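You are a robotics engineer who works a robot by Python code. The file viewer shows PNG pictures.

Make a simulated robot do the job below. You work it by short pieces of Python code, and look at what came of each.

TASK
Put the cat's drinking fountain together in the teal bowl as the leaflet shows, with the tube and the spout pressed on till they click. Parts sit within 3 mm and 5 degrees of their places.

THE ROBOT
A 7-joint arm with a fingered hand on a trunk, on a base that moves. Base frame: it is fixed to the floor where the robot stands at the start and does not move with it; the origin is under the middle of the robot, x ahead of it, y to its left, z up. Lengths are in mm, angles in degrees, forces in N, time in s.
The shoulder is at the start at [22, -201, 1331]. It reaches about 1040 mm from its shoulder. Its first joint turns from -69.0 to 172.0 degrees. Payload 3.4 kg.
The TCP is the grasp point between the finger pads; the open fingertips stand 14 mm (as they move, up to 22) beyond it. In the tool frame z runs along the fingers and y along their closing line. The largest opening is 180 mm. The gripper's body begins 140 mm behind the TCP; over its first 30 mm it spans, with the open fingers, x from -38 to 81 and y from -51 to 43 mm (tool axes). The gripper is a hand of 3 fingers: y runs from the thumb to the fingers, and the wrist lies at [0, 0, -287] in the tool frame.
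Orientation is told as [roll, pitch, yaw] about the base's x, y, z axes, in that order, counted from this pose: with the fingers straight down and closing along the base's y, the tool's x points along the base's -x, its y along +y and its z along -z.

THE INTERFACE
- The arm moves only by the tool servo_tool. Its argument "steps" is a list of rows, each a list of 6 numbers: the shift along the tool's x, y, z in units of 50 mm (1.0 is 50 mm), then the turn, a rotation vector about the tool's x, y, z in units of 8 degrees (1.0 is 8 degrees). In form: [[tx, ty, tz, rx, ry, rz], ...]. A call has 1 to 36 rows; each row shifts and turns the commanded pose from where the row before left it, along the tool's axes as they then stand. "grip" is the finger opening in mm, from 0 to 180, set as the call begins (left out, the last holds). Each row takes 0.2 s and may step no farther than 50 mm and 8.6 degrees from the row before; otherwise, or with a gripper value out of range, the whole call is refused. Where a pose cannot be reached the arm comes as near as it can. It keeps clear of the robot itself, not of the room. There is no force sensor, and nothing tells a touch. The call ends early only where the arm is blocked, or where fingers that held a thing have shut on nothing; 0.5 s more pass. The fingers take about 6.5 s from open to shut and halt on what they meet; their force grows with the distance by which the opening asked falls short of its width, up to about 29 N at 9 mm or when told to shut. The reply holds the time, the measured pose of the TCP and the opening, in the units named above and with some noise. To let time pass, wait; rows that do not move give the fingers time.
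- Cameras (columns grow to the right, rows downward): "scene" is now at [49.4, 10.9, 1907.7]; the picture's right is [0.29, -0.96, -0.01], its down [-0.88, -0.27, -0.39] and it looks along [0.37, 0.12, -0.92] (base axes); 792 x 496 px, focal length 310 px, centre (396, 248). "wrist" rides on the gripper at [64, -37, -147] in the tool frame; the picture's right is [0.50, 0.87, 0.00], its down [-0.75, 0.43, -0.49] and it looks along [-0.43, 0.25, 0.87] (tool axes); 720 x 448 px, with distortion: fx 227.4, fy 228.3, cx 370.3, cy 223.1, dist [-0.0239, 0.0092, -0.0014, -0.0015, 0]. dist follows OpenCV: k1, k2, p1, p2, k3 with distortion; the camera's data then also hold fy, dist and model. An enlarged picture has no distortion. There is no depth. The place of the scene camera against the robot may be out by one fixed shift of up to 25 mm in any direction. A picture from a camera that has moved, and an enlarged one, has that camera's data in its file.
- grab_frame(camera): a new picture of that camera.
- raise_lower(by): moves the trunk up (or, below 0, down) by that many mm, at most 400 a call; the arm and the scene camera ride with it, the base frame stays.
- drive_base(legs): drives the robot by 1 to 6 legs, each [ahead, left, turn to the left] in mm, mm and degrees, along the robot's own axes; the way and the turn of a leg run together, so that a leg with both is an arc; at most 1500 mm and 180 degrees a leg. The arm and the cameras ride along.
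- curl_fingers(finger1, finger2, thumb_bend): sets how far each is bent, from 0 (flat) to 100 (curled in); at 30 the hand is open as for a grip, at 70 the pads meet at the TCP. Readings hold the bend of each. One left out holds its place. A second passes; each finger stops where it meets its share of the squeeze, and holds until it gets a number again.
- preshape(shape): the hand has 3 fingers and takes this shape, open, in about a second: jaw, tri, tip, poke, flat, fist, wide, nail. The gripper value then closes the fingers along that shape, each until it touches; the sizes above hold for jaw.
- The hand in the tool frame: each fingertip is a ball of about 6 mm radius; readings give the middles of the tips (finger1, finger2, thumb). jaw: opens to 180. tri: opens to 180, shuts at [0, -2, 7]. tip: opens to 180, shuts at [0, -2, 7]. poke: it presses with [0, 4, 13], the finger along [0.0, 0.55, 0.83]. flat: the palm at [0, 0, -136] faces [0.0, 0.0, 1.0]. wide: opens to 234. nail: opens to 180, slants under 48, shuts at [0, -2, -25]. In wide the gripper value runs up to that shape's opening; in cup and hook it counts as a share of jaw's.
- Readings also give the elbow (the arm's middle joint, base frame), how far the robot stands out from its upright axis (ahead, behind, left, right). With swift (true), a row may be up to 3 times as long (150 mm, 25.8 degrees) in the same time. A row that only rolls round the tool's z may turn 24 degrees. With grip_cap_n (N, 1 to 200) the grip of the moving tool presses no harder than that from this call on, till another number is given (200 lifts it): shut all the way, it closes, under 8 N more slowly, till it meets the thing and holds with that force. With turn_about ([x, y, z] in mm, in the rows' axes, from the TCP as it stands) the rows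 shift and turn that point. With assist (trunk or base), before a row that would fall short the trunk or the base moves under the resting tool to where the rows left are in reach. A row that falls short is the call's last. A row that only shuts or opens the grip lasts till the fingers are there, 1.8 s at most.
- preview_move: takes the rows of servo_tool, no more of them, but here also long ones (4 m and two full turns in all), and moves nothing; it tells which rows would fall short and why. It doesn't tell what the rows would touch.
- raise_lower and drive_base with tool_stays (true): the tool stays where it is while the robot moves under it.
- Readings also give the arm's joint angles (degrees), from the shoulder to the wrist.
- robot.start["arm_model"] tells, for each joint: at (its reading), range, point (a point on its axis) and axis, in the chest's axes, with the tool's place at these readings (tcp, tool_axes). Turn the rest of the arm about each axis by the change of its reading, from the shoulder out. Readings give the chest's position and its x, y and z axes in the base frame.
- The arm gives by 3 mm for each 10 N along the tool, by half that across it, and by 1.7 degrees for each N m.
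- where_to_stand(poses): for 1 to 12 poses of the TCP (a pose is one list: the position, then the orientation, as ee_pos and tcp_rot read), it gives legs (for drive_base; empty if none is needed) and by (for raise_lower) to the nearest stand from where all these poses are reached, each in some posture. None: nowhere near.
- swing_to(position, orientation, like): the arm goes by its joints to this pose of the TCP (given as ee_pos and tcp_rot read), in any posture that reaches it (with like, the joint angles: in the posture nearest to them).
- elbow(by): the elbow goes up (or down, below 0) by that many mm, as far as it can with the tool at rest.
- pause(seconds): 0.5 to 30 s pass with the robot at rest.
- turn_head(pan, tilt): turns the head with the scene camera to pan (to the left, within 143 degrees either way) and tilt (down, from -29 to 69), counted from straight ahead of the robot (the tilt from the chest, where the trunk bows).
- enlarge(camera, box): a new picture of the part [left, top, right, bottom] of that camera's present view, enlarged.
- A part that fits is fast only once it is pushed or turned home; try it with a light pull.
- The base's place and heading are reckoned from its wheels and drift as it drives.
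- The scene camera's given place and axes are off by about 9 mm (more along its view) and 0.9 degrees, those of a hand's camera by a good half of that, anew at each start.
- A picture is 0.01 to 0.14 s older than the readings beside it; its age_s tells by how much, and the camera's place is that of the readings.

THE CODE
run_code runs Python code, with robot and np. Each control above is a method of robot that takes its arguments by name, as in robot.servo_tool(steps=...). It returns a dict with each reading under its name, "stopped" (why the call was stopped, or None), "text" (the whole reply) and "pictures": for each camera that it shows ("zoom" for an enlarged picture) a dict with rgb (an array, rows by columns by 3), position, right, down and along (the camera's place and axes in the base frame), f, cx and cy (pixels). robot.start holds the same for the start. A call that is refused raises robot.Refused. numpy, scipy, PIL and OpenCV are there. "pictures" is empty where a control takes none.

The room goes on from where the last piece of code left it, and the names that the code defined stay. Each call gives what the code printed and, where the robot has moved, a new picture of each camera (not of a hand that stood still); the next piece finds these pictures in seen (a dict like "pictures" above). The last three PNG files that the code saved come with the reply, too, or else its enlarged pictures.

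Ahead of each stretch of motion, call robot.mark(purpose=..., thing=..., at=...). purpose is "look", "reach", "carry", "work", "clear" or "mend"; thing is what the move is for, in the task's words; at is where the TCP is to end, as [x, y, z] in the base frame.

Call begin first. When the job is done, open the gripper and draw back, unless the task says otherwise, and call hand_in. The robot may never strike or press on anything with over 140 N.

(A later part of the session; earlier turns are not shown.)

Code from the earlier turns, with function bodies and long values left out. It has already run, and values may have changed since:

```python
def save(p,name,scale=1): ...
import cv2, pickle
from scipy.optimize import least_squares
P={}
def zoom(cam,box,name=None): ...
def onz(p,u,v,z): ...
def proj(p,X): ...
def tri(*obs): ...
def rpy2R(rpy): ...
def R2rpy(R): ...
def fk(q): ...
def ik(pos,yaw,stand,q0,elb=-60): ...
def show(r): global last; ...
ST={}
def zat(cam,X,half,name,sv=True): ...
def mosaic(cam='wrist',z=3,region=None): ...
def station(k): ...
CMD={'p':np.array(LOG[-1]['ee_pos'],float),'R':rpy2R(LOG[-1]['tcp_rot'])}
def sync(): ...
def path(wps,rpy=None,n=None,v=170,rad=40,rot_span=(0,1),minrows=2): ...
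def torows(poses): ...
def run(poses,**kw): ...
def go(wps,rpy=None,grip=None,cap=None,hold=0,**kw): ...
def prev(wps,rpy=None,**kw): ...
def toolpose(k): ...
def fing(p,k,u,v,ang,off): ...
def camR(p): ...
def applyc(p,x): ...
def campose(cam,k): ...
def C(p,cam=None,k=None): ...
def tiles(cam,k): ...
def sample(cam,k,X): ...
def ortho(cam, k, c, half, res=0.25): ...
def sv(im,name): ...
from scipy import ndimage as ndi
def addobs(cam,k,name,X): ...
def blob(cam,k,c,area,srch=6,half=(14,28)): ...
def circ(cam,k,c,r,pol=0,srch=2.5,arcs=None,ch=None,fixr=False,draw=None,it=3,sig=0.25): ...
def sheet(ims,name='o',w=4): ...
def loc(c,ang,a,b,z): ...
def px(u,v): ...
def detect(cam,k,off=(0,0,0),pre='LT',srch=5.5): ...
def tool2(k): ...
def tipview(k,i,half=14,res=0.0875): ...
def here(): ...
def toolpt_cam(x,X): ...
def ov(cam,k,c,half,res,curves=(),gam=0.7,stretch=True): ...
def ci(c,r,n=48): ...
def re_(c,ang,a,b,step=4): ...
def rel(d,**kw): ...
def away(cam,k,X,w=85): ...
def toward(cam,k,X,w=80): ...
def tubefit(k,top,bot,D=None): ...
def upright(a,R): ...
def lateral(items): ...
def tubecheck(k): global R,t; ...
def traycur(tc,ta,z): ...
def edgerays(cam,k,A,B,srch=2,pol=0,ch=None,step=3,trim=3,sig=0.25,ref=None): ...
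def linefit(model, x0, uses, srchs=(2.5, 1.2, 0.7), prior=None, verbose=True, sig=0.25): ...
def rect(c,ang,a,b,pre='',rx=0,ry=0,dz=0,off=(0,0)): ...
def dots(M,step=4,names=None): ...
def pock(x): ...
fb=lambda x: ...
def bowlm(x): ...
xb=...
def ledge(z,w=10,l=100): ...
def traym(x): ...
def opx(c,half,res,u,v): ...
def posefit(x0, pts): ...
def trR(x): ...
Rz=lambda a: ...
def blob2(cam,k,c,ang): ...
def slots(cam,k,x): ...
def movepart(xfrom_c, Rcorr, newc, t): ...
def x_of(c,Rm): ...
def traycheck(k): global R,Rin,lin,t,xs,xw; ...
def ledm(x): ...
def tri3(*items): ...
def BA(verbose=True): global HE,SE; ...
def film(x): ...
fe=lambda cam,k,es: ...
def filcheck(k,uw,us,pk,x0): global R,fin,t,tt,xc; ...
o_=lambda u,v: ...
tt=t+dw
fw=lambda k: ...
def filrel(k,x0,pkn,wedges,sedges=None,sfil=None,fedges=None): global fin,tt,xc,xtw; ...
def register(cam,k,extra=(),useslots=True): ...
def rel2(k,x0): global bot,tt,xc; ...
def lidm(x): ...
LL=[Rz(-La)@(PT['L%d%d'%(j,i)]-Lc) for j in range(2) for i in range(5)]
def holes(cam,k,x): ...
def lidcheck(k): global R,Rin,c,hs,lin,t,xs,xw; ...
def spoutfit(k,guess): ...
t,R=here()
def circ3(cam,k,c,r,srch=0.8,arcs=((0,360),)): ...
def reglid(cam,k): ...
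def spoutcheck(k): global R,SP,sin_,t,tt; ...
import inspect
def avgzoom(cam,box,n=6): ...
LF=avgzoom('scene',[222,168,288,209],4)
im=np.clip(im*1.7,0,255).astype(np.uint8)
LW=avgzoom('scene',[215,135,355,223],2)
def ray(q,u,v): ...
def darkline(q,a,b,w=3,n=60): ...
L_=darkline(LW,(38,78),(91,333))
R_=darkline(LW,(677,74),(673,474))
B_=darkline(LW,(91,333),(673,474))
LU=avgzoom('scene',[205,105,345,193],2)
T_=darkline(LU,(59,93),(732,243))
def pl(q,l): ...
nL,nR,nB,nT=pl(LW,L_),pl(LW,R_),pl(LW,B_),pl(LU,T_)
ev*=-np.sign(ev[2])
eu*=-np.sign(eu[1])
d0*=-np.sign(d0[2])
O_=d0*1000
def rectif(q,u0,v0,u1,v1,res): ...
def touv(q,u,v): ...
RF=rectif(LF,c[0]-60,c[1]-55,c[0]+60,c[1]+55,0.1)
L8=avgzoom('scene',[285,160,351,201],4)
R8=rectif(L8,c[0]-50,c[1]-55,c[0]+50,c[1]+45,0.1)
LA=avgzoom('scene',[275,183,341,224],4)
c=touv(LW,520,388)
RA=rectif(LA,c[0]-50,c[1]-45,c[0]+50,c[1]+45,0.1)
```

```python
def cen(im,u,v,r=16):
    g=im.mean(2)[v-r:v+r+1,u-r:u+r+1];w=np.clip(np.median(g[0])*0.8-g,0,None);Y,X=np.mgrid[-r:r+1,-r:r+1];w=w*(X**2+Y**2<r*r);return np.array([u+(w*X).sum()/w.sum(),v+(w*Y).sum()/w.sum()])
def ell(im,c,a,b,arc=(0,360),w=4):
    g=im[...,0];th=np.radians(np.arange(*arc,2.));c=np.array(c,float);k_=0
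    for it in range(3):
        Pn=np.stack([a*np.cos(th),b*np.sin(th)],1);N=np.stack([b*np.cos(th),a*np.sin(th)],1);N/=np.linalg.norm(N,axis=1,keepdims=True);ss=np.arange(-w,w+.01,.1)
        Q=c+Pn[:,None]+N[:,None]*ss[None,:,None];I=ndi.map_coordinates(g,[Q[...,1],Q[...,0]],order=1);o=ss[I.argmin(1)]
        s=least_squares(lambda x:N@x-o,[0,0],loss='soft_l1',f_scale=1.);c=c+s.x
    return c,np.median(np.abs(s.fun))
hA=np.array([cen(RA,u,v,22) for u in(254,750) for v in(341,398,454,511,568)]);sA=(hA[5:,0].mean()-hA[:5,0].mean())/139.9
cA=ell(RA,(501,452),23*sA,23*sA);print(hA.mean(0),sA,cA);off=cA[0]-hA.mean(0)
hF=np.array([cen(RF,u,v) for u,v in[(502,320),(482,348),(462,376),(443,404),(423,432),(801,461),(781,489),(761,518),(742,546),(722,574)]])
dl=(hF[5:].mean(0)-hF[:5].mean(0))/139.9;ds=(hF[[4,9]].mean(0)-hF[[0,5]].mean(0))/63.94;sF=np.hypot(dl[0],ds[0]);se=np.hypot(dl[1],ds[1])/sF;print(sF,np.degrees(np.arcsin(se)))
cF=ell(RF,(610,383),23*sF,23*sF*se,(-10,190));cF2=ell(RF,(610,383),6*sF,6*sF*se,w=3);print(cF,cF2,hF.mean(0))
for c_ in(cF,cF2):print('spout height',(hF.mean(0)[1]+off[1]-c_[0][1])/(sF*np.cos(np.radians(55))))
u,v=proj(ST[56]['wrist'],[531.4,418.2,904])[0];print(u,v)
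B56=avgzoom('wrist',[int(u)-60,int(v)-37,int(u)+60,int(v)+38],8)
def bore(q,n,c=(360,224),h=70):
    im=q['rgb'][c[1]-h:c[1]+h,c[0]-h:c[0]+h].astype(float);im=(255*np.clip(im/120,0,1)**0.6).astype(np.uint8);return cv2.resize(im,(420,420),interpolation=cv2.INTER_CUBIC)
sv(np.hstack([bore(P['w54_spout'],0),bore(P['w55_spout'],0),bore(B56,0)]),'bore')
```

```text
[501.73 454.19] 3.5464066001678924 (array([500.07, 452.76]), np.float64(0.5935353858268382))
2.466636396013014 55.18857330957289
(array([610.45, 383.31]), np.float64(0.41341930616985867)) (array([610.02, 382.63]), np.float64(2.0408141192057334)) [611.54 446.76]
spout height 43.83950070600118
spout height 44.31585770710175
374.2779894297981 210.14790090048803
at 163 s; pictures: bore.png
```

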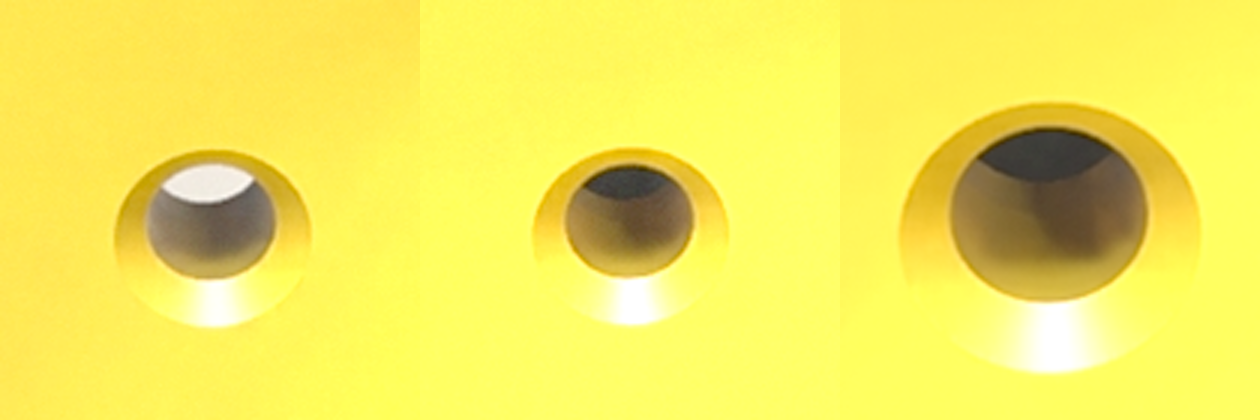

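```python
save(P['w51_hub'],'a1.png');save(P['w6_seat'],'a2.png');save(P['w19_tubebot'],'a3.png')
for k in range(14,21):print(k,ST[k]['r']['ee_pos'],ST[k]['r']['opening'])
print(last['ee_pos'],last['fingertips'])
```

```text
14 [642.7, 181.9, 826.1] 29.3
15 [641.2, 181.6, 824.0] 15.3
16 [534.0, 415.8, 886.7] 15.0
17 [532.9, 416.6, 859.3] 15.0
18 [532.9, 417.2, 855.8] 15.3
19 [532.3, 415.6, 859.6] 15.0
20 [532.4, 416.0, 855.3] 46.0
[533.0, 419.2, 905.4] [[27.1, 16.0, 6.7], [-24.9, 16.2, 6.4], [-0.2, -27.1, 5.9]]
at 163 s; pictures: a1.png, a2.png, a3.png
```

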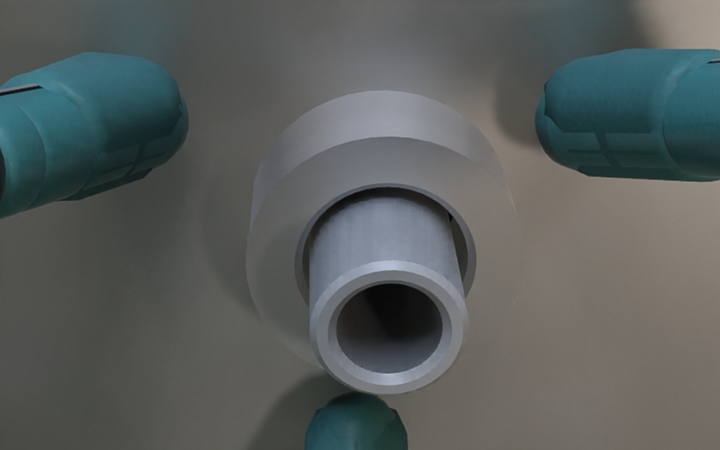

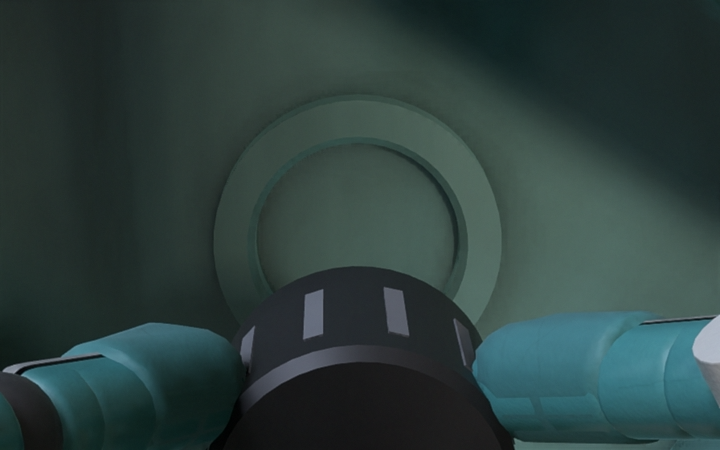

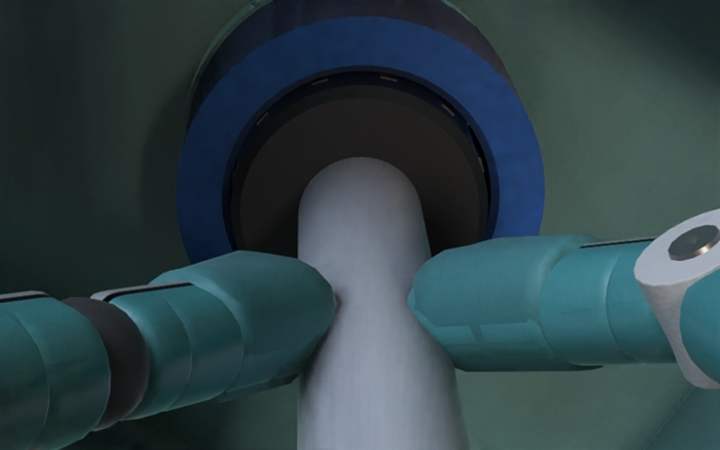

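```python
robot.mark(purpose='work',thing='spout',at=[531.9,418.9,912.8])
r=go([[531.9,418.9,912.8]],n=6,hold=1)
spoutcheck(57)
u,v=proj(ST[57]['wrist'],SP[:3]-[0,0,4])[0];print(u,v)
B57=avgzoom('wrist',[374-60,210-37,374+60,210+38],8)
sv(np.hstack([bore(B56,0),bore(B57,0)]),'bore')
```

```text
{'stopped': None, 'clock': 164.6, 'ee_pos': [533.5, 418.0, 911.4], 'tcp_rot': [1.6, 0.5, 91.9], 'opening': 48.3, 'fingertips': [[27.1, 16.0, 6.7], [-25.4, 15.5, 7.6], [0.1, -27.4, 6.0]], 'joint angles': [94.2, -0.2, -83.6, 83.3, 89.3, -96.8, -89.4], 'elbow': [455.8, 64.2, 1165.9], 'robot x, y, heading': [-3.2, 162.2, 9.0], 'chest position': [31.9, 166.3, 1170.4]}
cmd [531.9 418.9 912.8] [ 1.71  0.55 92.01] err [ 1.6 -0.9 -1.4]
[534.54 418.93 912.63] [ 1.46  0.45 91.99]
wrist 57 9
reg wrist 57 [ 0.24 -0.84 -1.54 -0.03  0.   -0.06] res [0.04 0.01 0.02 0.01 0.05 0.01 0.03 0.01 0.01]
scene 57 8
reg scene 57 [ 0.03 -0.07 -0.05  0.01  0.   -0.  ] res [0.04 0.02 0.   0.02 0.02 0.01 0.02 0.  ]
(array([532.59, 416.91, 913.07]), 22.79, 0.98) (array([531.75, 417.21, 913.07]), 22.91, 1.0)
spout top [532.27 417.47 911.77   0.99   0.24  -0.04] in hand [ 0.55  2.54 -0.61] tcp [534.78 418.09 911.09]
373.77918313683483 207.08610902105792
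at 165 s; pictures: scene, wrist, w57_spout.png, s57_spout.png, bore.png
```

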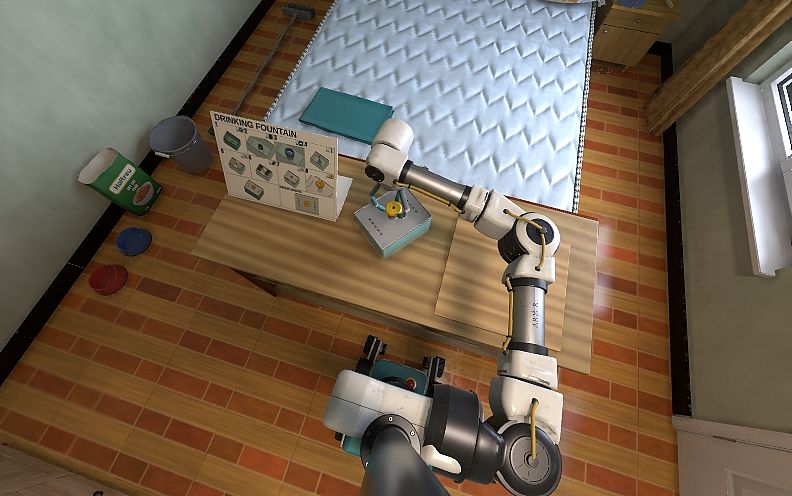

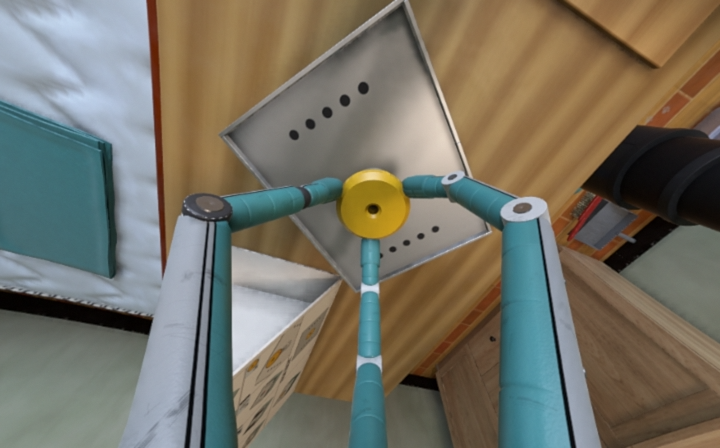

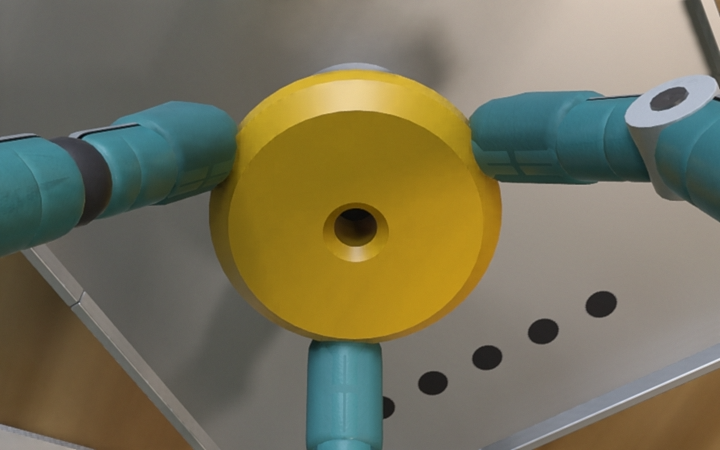

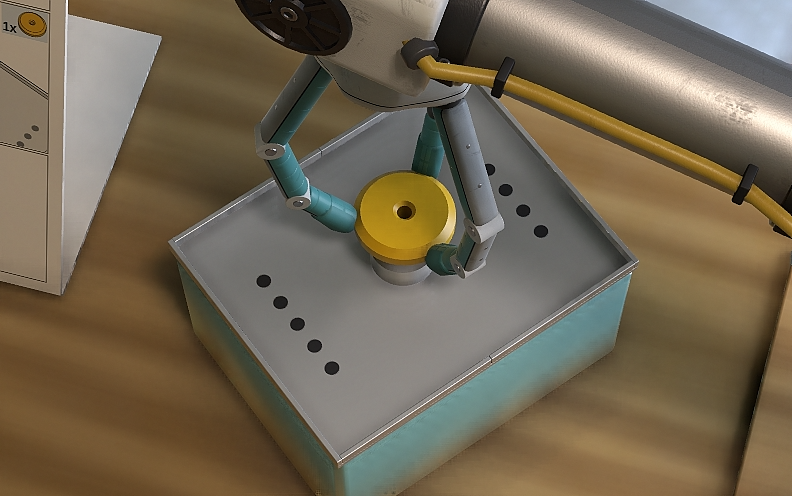

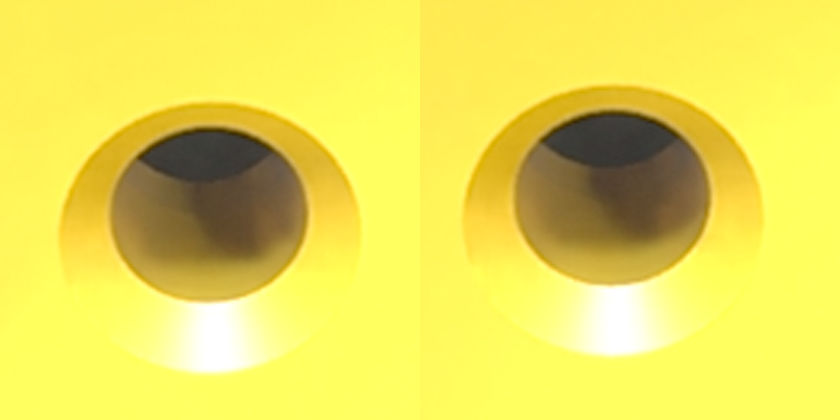

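```python
B57=avgzoom('wrist',[374-60,210-37,374+60,210+38],24)
def lens(q,c,h=(22,32),lo=2,hi=30,S=12):
    im=q['rgb'][c[1]-h[0]:c[1]+h[0],c[0]-h[1]:c[0]+h[1]].astype(np.float32);im=cv2.resize(im,None,fx=S,fy=S,interpolation=cv2.INTER_CUBIC);return np.ascontiguousarray((255*np.clip((im-lo)/(hi-lo),0,1)).astype(np.uint8))
a=lens(B56,(360,212));b=lens(B57,(355,207))
print(B57['rgb'].shape,B57['f'])
# geometry in the camera's own frame
q=B57;o=np.array(q['position']);t_,R_t=here()
def hit(q,u,v,z):
    d=ray(q,u,v);return np.array(q['position'])+d*(z-q['position'][2])/d[2]
zc=(tt+R@[64,-37,-147])[2];dz_=q['position'][2]-zc;print('cam z',zc,dz_)
col=B57['rgb'][170:280,353:358].mean(1);g=ndi.gaussian_filter1d(np.log(col[:,0]+3),0.8,order=1)
print([(170+i,round(float(g[i]),2)) for i in range(1,109) if abs(g[i])>0.03 and abs(g[i])>=abs(g[i-1]) and abs(g[i])>=abs(g[i+1])])
d=ray(q,355,209);print(d,np.hypot(d[0],d[1])/-d[2])
c55=lens(P['w55_spout'],(360,219),h=(15,21),S=18)
c55=cv2.resize(c55,(a.shape[1],a.shape[0]))
sv(np.vstack([a,b,c55]),'bore')
```

```text
(450, 720, 3) 1361.5
cam z 1057.5973995361862 1.1026004638138147
[(182, -0.14), (191, -0.64), (209, 0.18), (222, 0.04), (227, 0.06), (235, 0.09), (249, 0.28), (272, -0.1)]
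[-0.26  0.35 -0.9 ] 0.4897212009061347
at 165 s; pictures: bore.png
```

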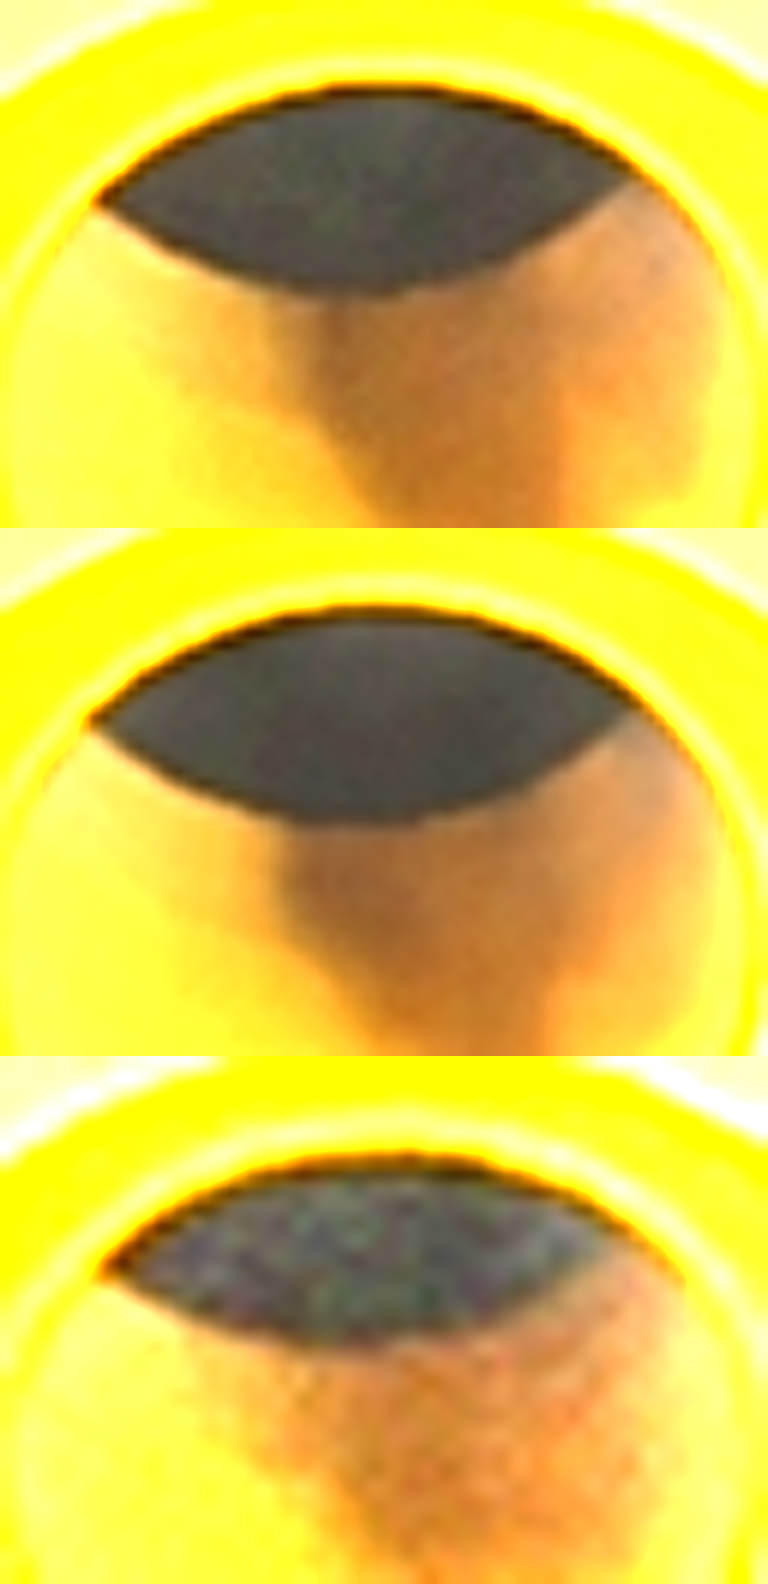

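```python
robot.mark(purpose='work',thing='spout',at=[531.2,419.0,915.2])
r=go([[531.2,419.0,915.2]],n=3,hold=1)
spoutcheck(58)
B58=avgzoom('wrist',[374-60,210-37,374+60,210+38],24)
sv(np.vstack([lens(B57,(355,207)),lens(B58,(355,207))]),'bore')
```

```text
{'stopped': None, 'clock': 165.4, 'ee_pos': [532.5, 418.7, 912.7], 'tcp_rot': [1.6, 0.5, 91.9], 'opening': 48.3, 'fingertips': [[27.1, 16.0, 6.7], [-25.4, 15.5, 7.6], [0.1, -27.4, 6.0]], 'joint angles': [94.3, -0.3, -83.4, 83.3, 89.5, -97.0, -89.3], 'elbow': [452.0, 59.7, 1166.2], 'robot x, y, heading': [-3.2, 162.1, 9.0], 'chest position': [32.0, 166.2, 1170.5]}
cmd [531.2 419.  915.2] [ 1.71  0.55 92.01] err [ 1.3 -0.3 -2.5]
[534.44 418.05 914.15] [ 1.47  0.52 91.97]
wrist 58 9
reg wrist 58 [-0.09  0.45 -0.95  0.01  0.02 -0.04] res [0.04 0.01 0.02 0.03 0.02 0.01 0.02 0.02 0.02]
scene 58 8
reg scene 58 [ 0.05 -0.06 -0.06  0.   -0.    0.  ] res [0.02 0.02 0.01 0.02 0.02 0.03 0.   0.01]
(array([531.7 , 417.99, 913.89]), 23.0, 0.98) (array([531.92, 418.04, 913.89]), 22.95, 1.0)
spout top [531.78 417.98 913.97   0.79   0.32  -0.04] in hand [ 0.44  2.6  -0.69] tcp [534.35 418.5  913.21]
at 165 s; pictures: scene, wrist, w58_spout.png, s58_spout.png, bore.png
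```

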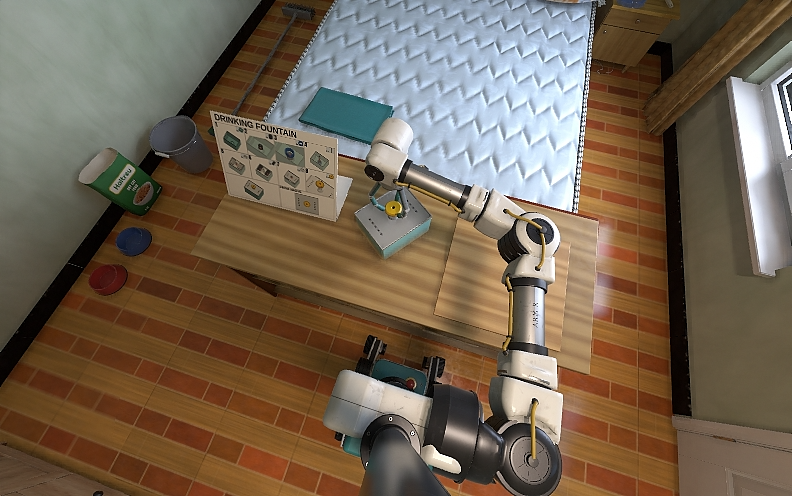

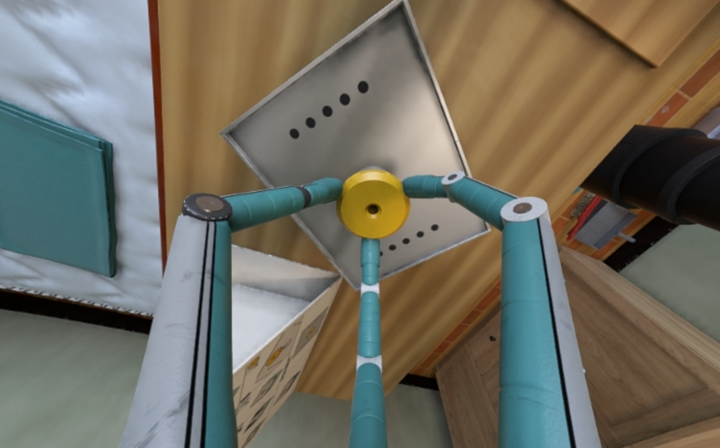

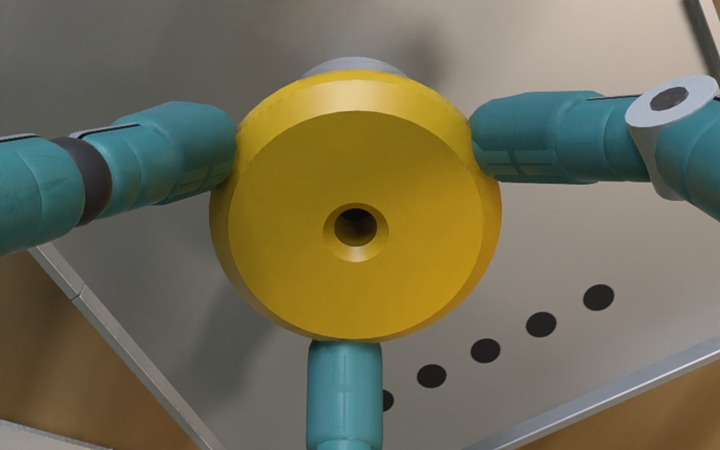

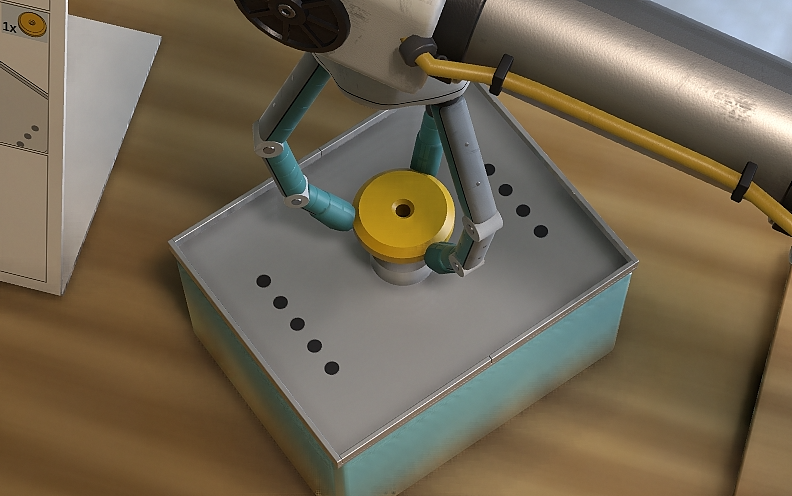

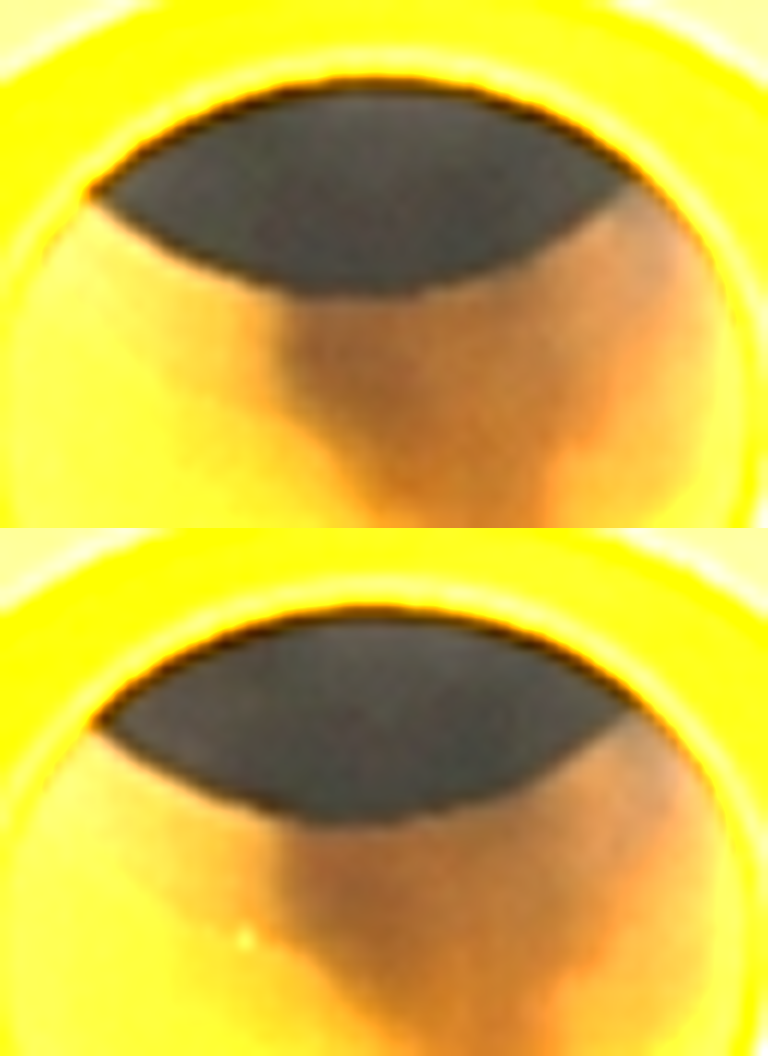

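```python
def lensg(q,c,lo=8,hi=16):
    q2=dict(q);g=q['rgb'].mean(2);q2['rgb']=np.dstack([g,g,g]);return lens(q2,c,h=(18,30),lo=lo,hi=hi,S=10)
sv(np.vstack([lensg(B56,(360,208)),lensg(B57,(355,203)),lensg(B58,(355,203))]),'bore')
for q,c in((B56,(360,205)),(B57,(355,200)),(B58,(355,200))):print(np.round(q['rgb'][c[1]-10:c[1]+13,c[0]-5:c[0]+5].mean((1,2)),1))
def tiltfit(k,g):
    cw=circ('wrist',k,g,23,pol=0,srch=2.0,arcs=toward('wrist',k,g,120));cw=circ('wrist',k,cw[0],23,pol=0,srch=0.8)
    cs=circ('scene',k,cw[0],23,pol=0,srch=1.5,arcs=toward('scene',k,g,110))
    data=[circ3('wrist',k,cw[0],cw[1])+(0,23.0),circ3('scene',k,cs[0],cs[1],0.6,toward('scene',k,g,110))+(0,23.0)]
    def f(x):
        n_=np.array([x[3],x[4],57.3]);n_/=np.linalg.norm(n_);out=[]
        for o,D,dz,r_ in data:
            c_=x[:3]+n_*dz;Q=o+D*((c_-o)@n_/(D@n_))[:,None];out.append(np.linalg.norm(Q-c_,axis=1)-r_-x[5])
        return np.r_[np.concatenate(out),x[5]*3]
    return least_squares(f,np.r_[cw[0],0,0,0],loss='cauchy',f_scale=0.08).x,cw[2],cs[2]
for k,g in((55,[531,418,910.]),(56,[531.4,418.2,908.]),(57,[532.3,417.5,911.8]),(58,[531.8,418,914.])):print(k,tiltfit(k,np.array(g)),ST[k]['r']['ee_pos'],ST[k]['r']['tcp_rot'])
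```

```text
[56.7 29.1  8.6 10.5 11.6 11.4 11.1 11.  10.8 10.5 10.5 10.4 10.4 10.4
 10.4 10.2 10.3 10.2 10.2 12.1 13.8 13.8 13.8]
[42.9 16.5  8.8 11.9 11.7 11.3 11.  10.9 10.7 10.4 10.2 10.   9.9  9.8
  9.9  9.8  9.7  9.7  9.5 10.9 13.4 13.6 13.6]
[45.3 18.6  8.6 11.6 11.7 11.4 11.  10.7 10.7 10.4 10.1 10.  10.   9.9
  9.9  9.7  9.6  9.5  9.4 11.2 13.6 13.7 13.7]
55 (array([530.49, 417.09, 909.99,   0.12,   0.13,  -0.03]), 0.98, 0.99) [532.2, 419.0, 910.4] [1.5, 0.5, 91.9]
56 (array([531.37, 418.18, 908.  ,   0.24,   0.18,  -0.04]), 0.98, 0.98) [533.0, 419.2, 905.4] [1.4, 0.4, 91.9]
57 (array([532.27, 417.47, 911.77,   0.98,   0.26,  -0.04]), 0.98, 1.0) [533.5, 418.0, 911.4] [1.6, 0.5, 91.9]
58 (array([531.78, 417.97, 913.97,   0.8 ,   0.33,  -0.04]), 0.98, 1.0) [532.5, 418.7, 912.7] [1.6, 0.5, 91.9]
at 165 s; pictures: bore.png
```

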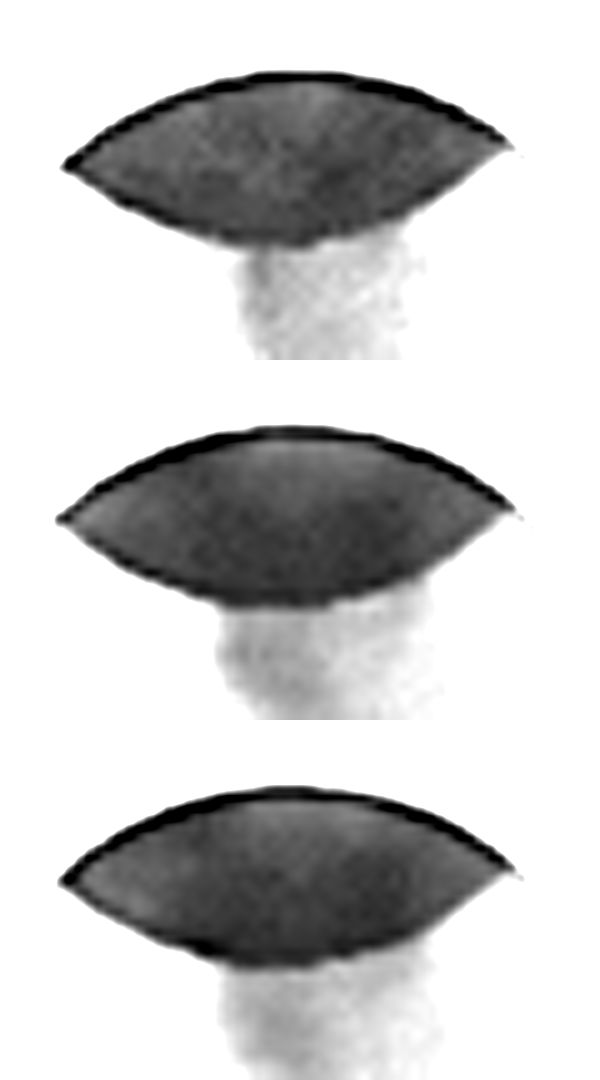

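```python
robot.mark(purpose='work',thing='spout',at=[531.3,418.9,906.8])
r=go([[531.3,418.9,906.8]],n=5,hold=1)
spoutcheck(59)
```

```text
{'stopped': None, 'clock': 166.7, 'ee_pos': [532.4, 418.6, 906.5], 'tcp_rot': [1.4, 0.4, 91.9], 'opening': 49.1, 'fingertips': [[27.1, 16.4, 6.1], [-25.4, 15.5, 7.6], [0.1, -27.4, 6.0]], 'joint angles': [93.8, -0.2, -83.7, 83.6, 88.9, -96.5, -89.2], 'elbow': [454.3, 64.0, 1161.9], 'robot x, y, heading': [-3.2, 162.2, 9.0], 'chest position': [31.5, 166.0, 1170.6]}
cmd [531.3 418.9 906.8] [ 1.71  0.55 92.01] err [ 1.1 -0.3 -0.3]
[533.89 418.12 907.78] [ 1.43  0.57 92.01]
wrist 59 9
reg wrist 59 [-0.09  0.08 -0.69  0.02  0.   -0.07] res [0.02 0.01 0.02 0.02 0.02 0.02 0.02 0.03 0.02]
scene 59 8
reg scene 59 [-0.05 -0.03 -0.05 -0.   -0.   -0.  ] res [0.03 0.01 0.02 0.   0.03 0.01 0.03 0.02]
(array([531.21, 417.95, 907.85]), 23.02, 0.97) (array([531.62, 417.9 , 907.85]), 22.98, 0.99)
spout top [531.36 417.8  908.22   0.51   0.33  -0.03] in hand [ 0.32  2.48 -1.07] tcp [533.8  418.2  907.09]
at 167 s; pictures: scene, wrist, w59_spout.png, s59_spout.png
```

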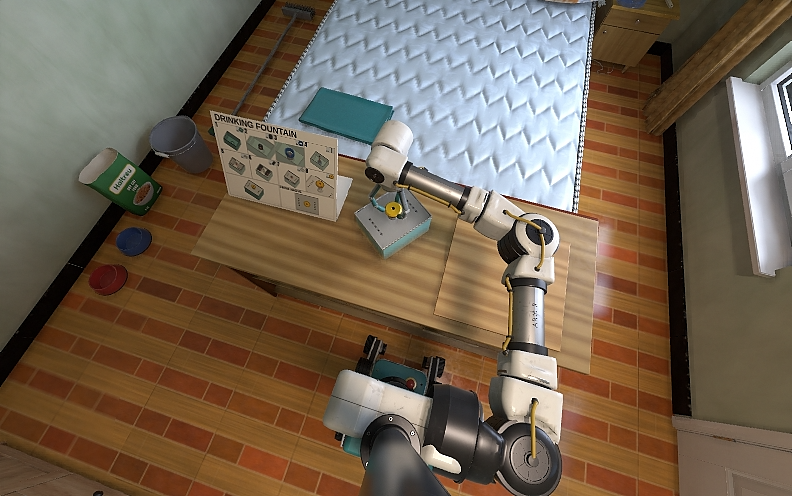

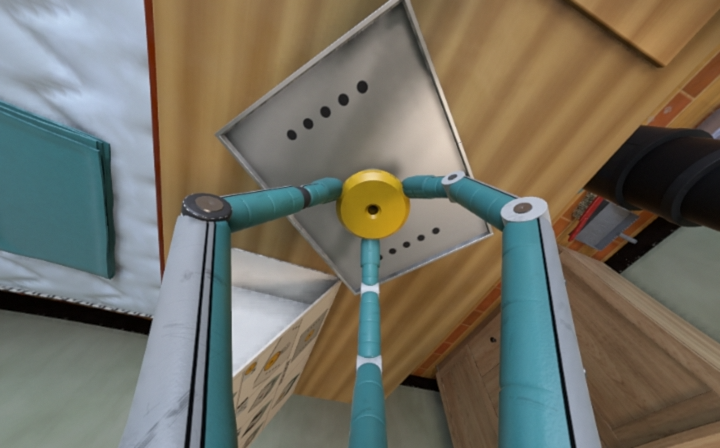

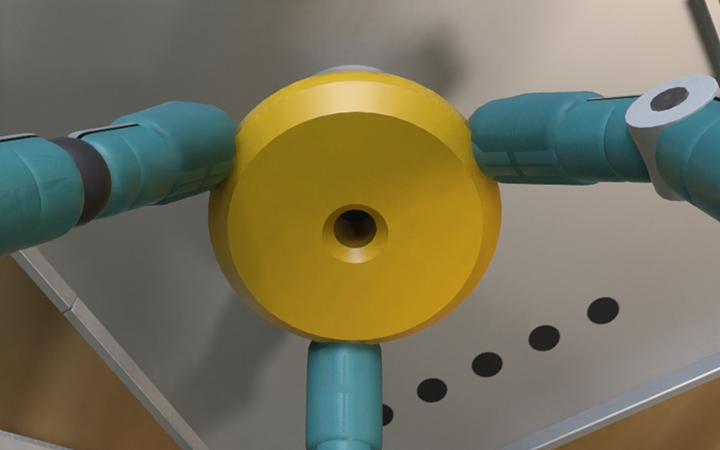

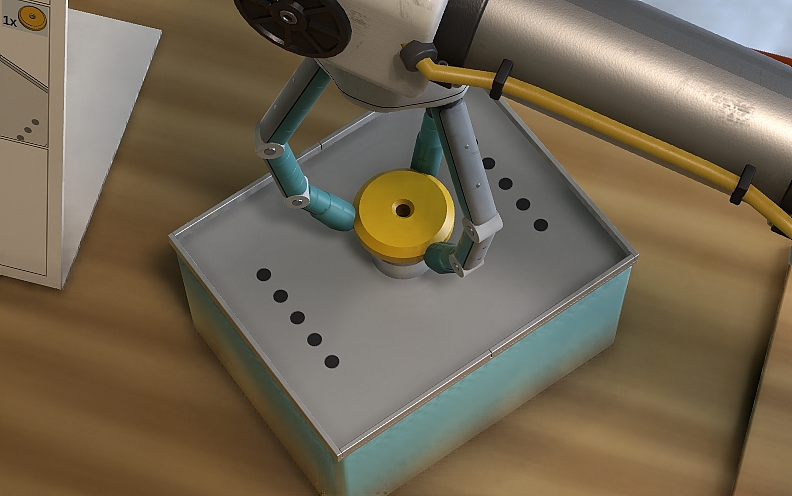

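```python
robot.mark(purpose='clear',thing='spout',at=[545,230,1010])
r=go([CMD['p']],grip=74,n=1)
ft=np.array(r['fingertips']);rad=np.linalg.norm(ft[:,:2]-[0.3,2.5],axis=1);print(rad)
ok=rad.min()>38
if ok:
    p0=CMD['p'].copy()
    r=go([[p0[0],p0[1],985],[545,230,1010]],v=150,rad=35)
print(ok)
```

```text
{'stopped': None, 'clock': 168.1, 'ee_pos': [533.0, 419.2, 905.1], 'tcp_rot': [1.5, 0.6, 91.9], 'opening': 74.0, 'fingertips': [[38.4, 22.4, 5.4], [-37.0, 20.2, 7.3], [0.2, -42.9, 7.4]], 'joint angles': [93.7, -0.2, -83.8, 83.5, 88.9, -96.5, -89.3], 'elbow': [452.3, 64.5, 1161.6], 'robot x, y, heading': [-3.2, 162.2, 9.0], 'chest position': [31.8, 166.0, 1170.5]}
cmd [531.3 418.9 906.8] [ 1.71  0.55 92.01] err [ 1.7  0.3 -1.7]
[42.98 41.29 45.4 ]
{'stopped': None, 'clock': 170.7, 'ee_pos': [545.6, 231.1, 1009.7], 'tcp_rot': [1.5, 0.6, 92.0], 'opening': 74.0, 'fingertips': [[38.4, 22.4, 5.4], [-37.0, 20.2, 7.3], [-0.5, -43.6, 7.9]], 'joint angles': [106.3, 26.3, -83.3, 105.4, 103.9, -99.0, -92.1], 'elbow': [446.1, -116.9, 1243.1], 'robot x, y, heading': [-3.2, 162.2, 9.0], 'chest position': [32.0, 164.2, 1170.8]}
cmd [ 545.  230. 1010.] [ 1.71  0.55 92.01] err [ 0.6  1.1 -0.3]
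True
at 171 s; pictures: scene, wrist
```

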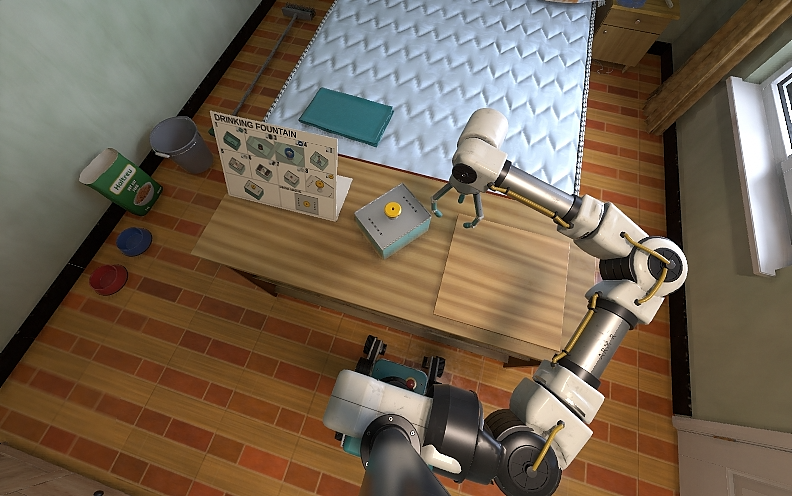

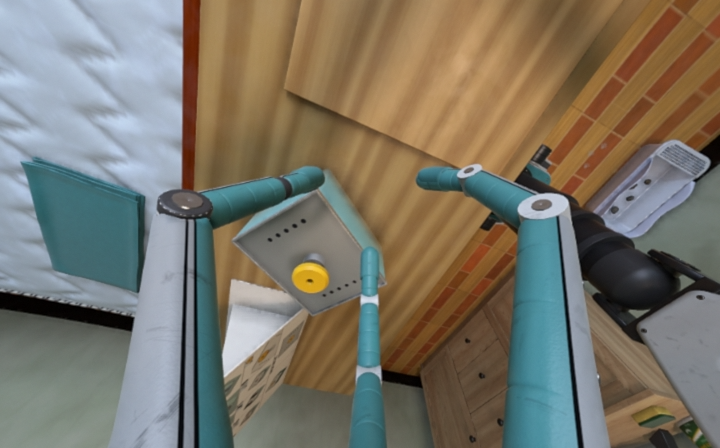

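```python
station(60)
zat('wrist',[531,418,880],90,'fin');zat('wrist',[531,418,895],40,'finspout');zat('scene',[531,418,865],120,'bowl')
mosaic(region=(200,140,440,340))
reglid('wrist',60);reglid('scene',60)
print(tiltfit(60,np.array([530.8,417.6,908.2])))
M=bowlm(xb);print(list(M))
try:
    us=[('scene',60,n_) for n_ in M if n_.startswith('o')]
    print('outer edges now',linefit(bowlm,xb,us,prior=np.array([20,20,20,.01,.01,.01,.01])))
    us=[('scene',51,n_) for n_ in M if n_.startswith('o')]
    print('outer edges after lid',linefit(bowlm,xb,us,prior=np.array([20,20,20,.01,.01,.01,.01])))
except Exception as e:print(e)
```

```text
wrist 60 10
reg wrist 60 [-0.12  1.91 -1.75  0.01  0.04 -0.06] res [0.01 0.   0.02 0.03 0.04 0.05 0.   0.03 0.   0.03]
scene 60 10
reg scene 60 [-0.19 -0.07 -0.02  0.01 -0.01 -0.  ] res [0.01 0.01 0.01 0.   0.03 0.01 0.01 0.03 0.02 0.02]
(array([529.97, 417.22, 907.97,   0.05,  -0.  ,  -0.03]), 0.93, 0.98)
['oa+', 'oa-', 'ob+', 'ob-', 'ia+', 'ia-', 'ib+', 'ib-']
[('s60', 'oa+', 0.14, 0.9), ('s60', 'oa-', -0.1, 1.0), ('s60', 'ob+', -0.3, 0.5), ('s60', 'ob-', 0.02, 1.0)]
outer edges now [531.51 416.36 -27.79 861.42 198.96 152.87   4.5 ]
[('s51', 'oa+', 0.2, 0.8), ('s51', 'oa-', -0.05, 1.0), ('s51', 'ob+', -0.16, 0.5), ('s51', 'ob-', 0.01, 1.0)]
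outer edges after lid [531.58 416.41 -27.8  861.42 198.96 152.88   4.5 ]
at 171 s; pictures: w60_fin.png, w60_finspout.png, s60_bowl.png
```

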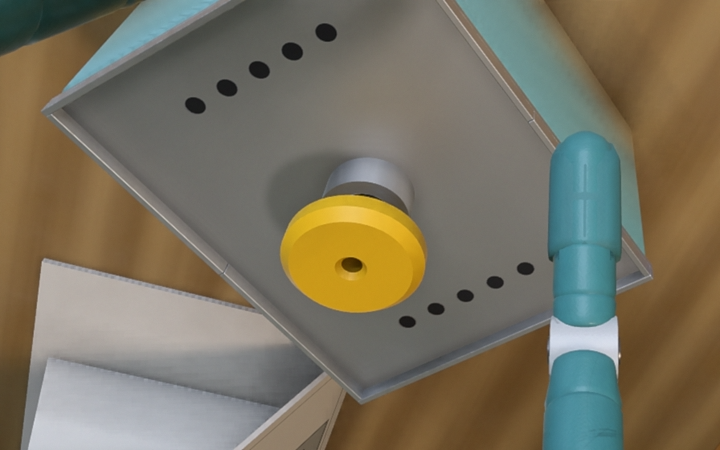

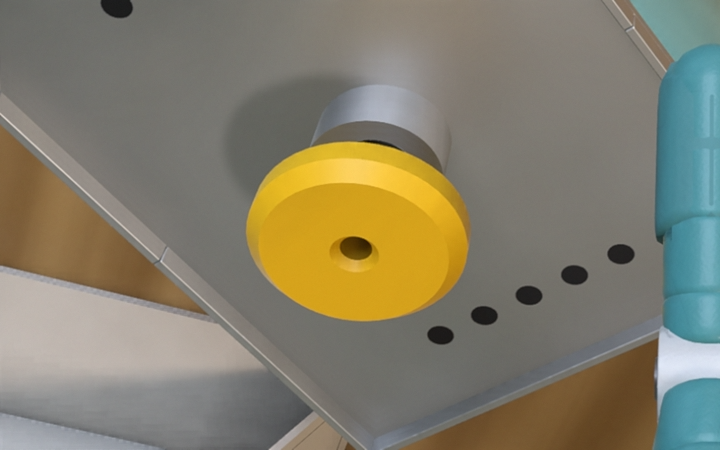

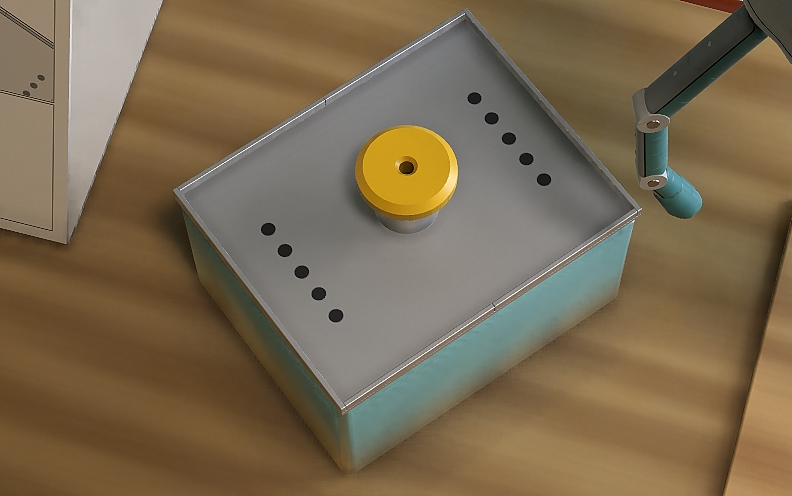

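Request:
hand_in()

```text
Handed in.
```

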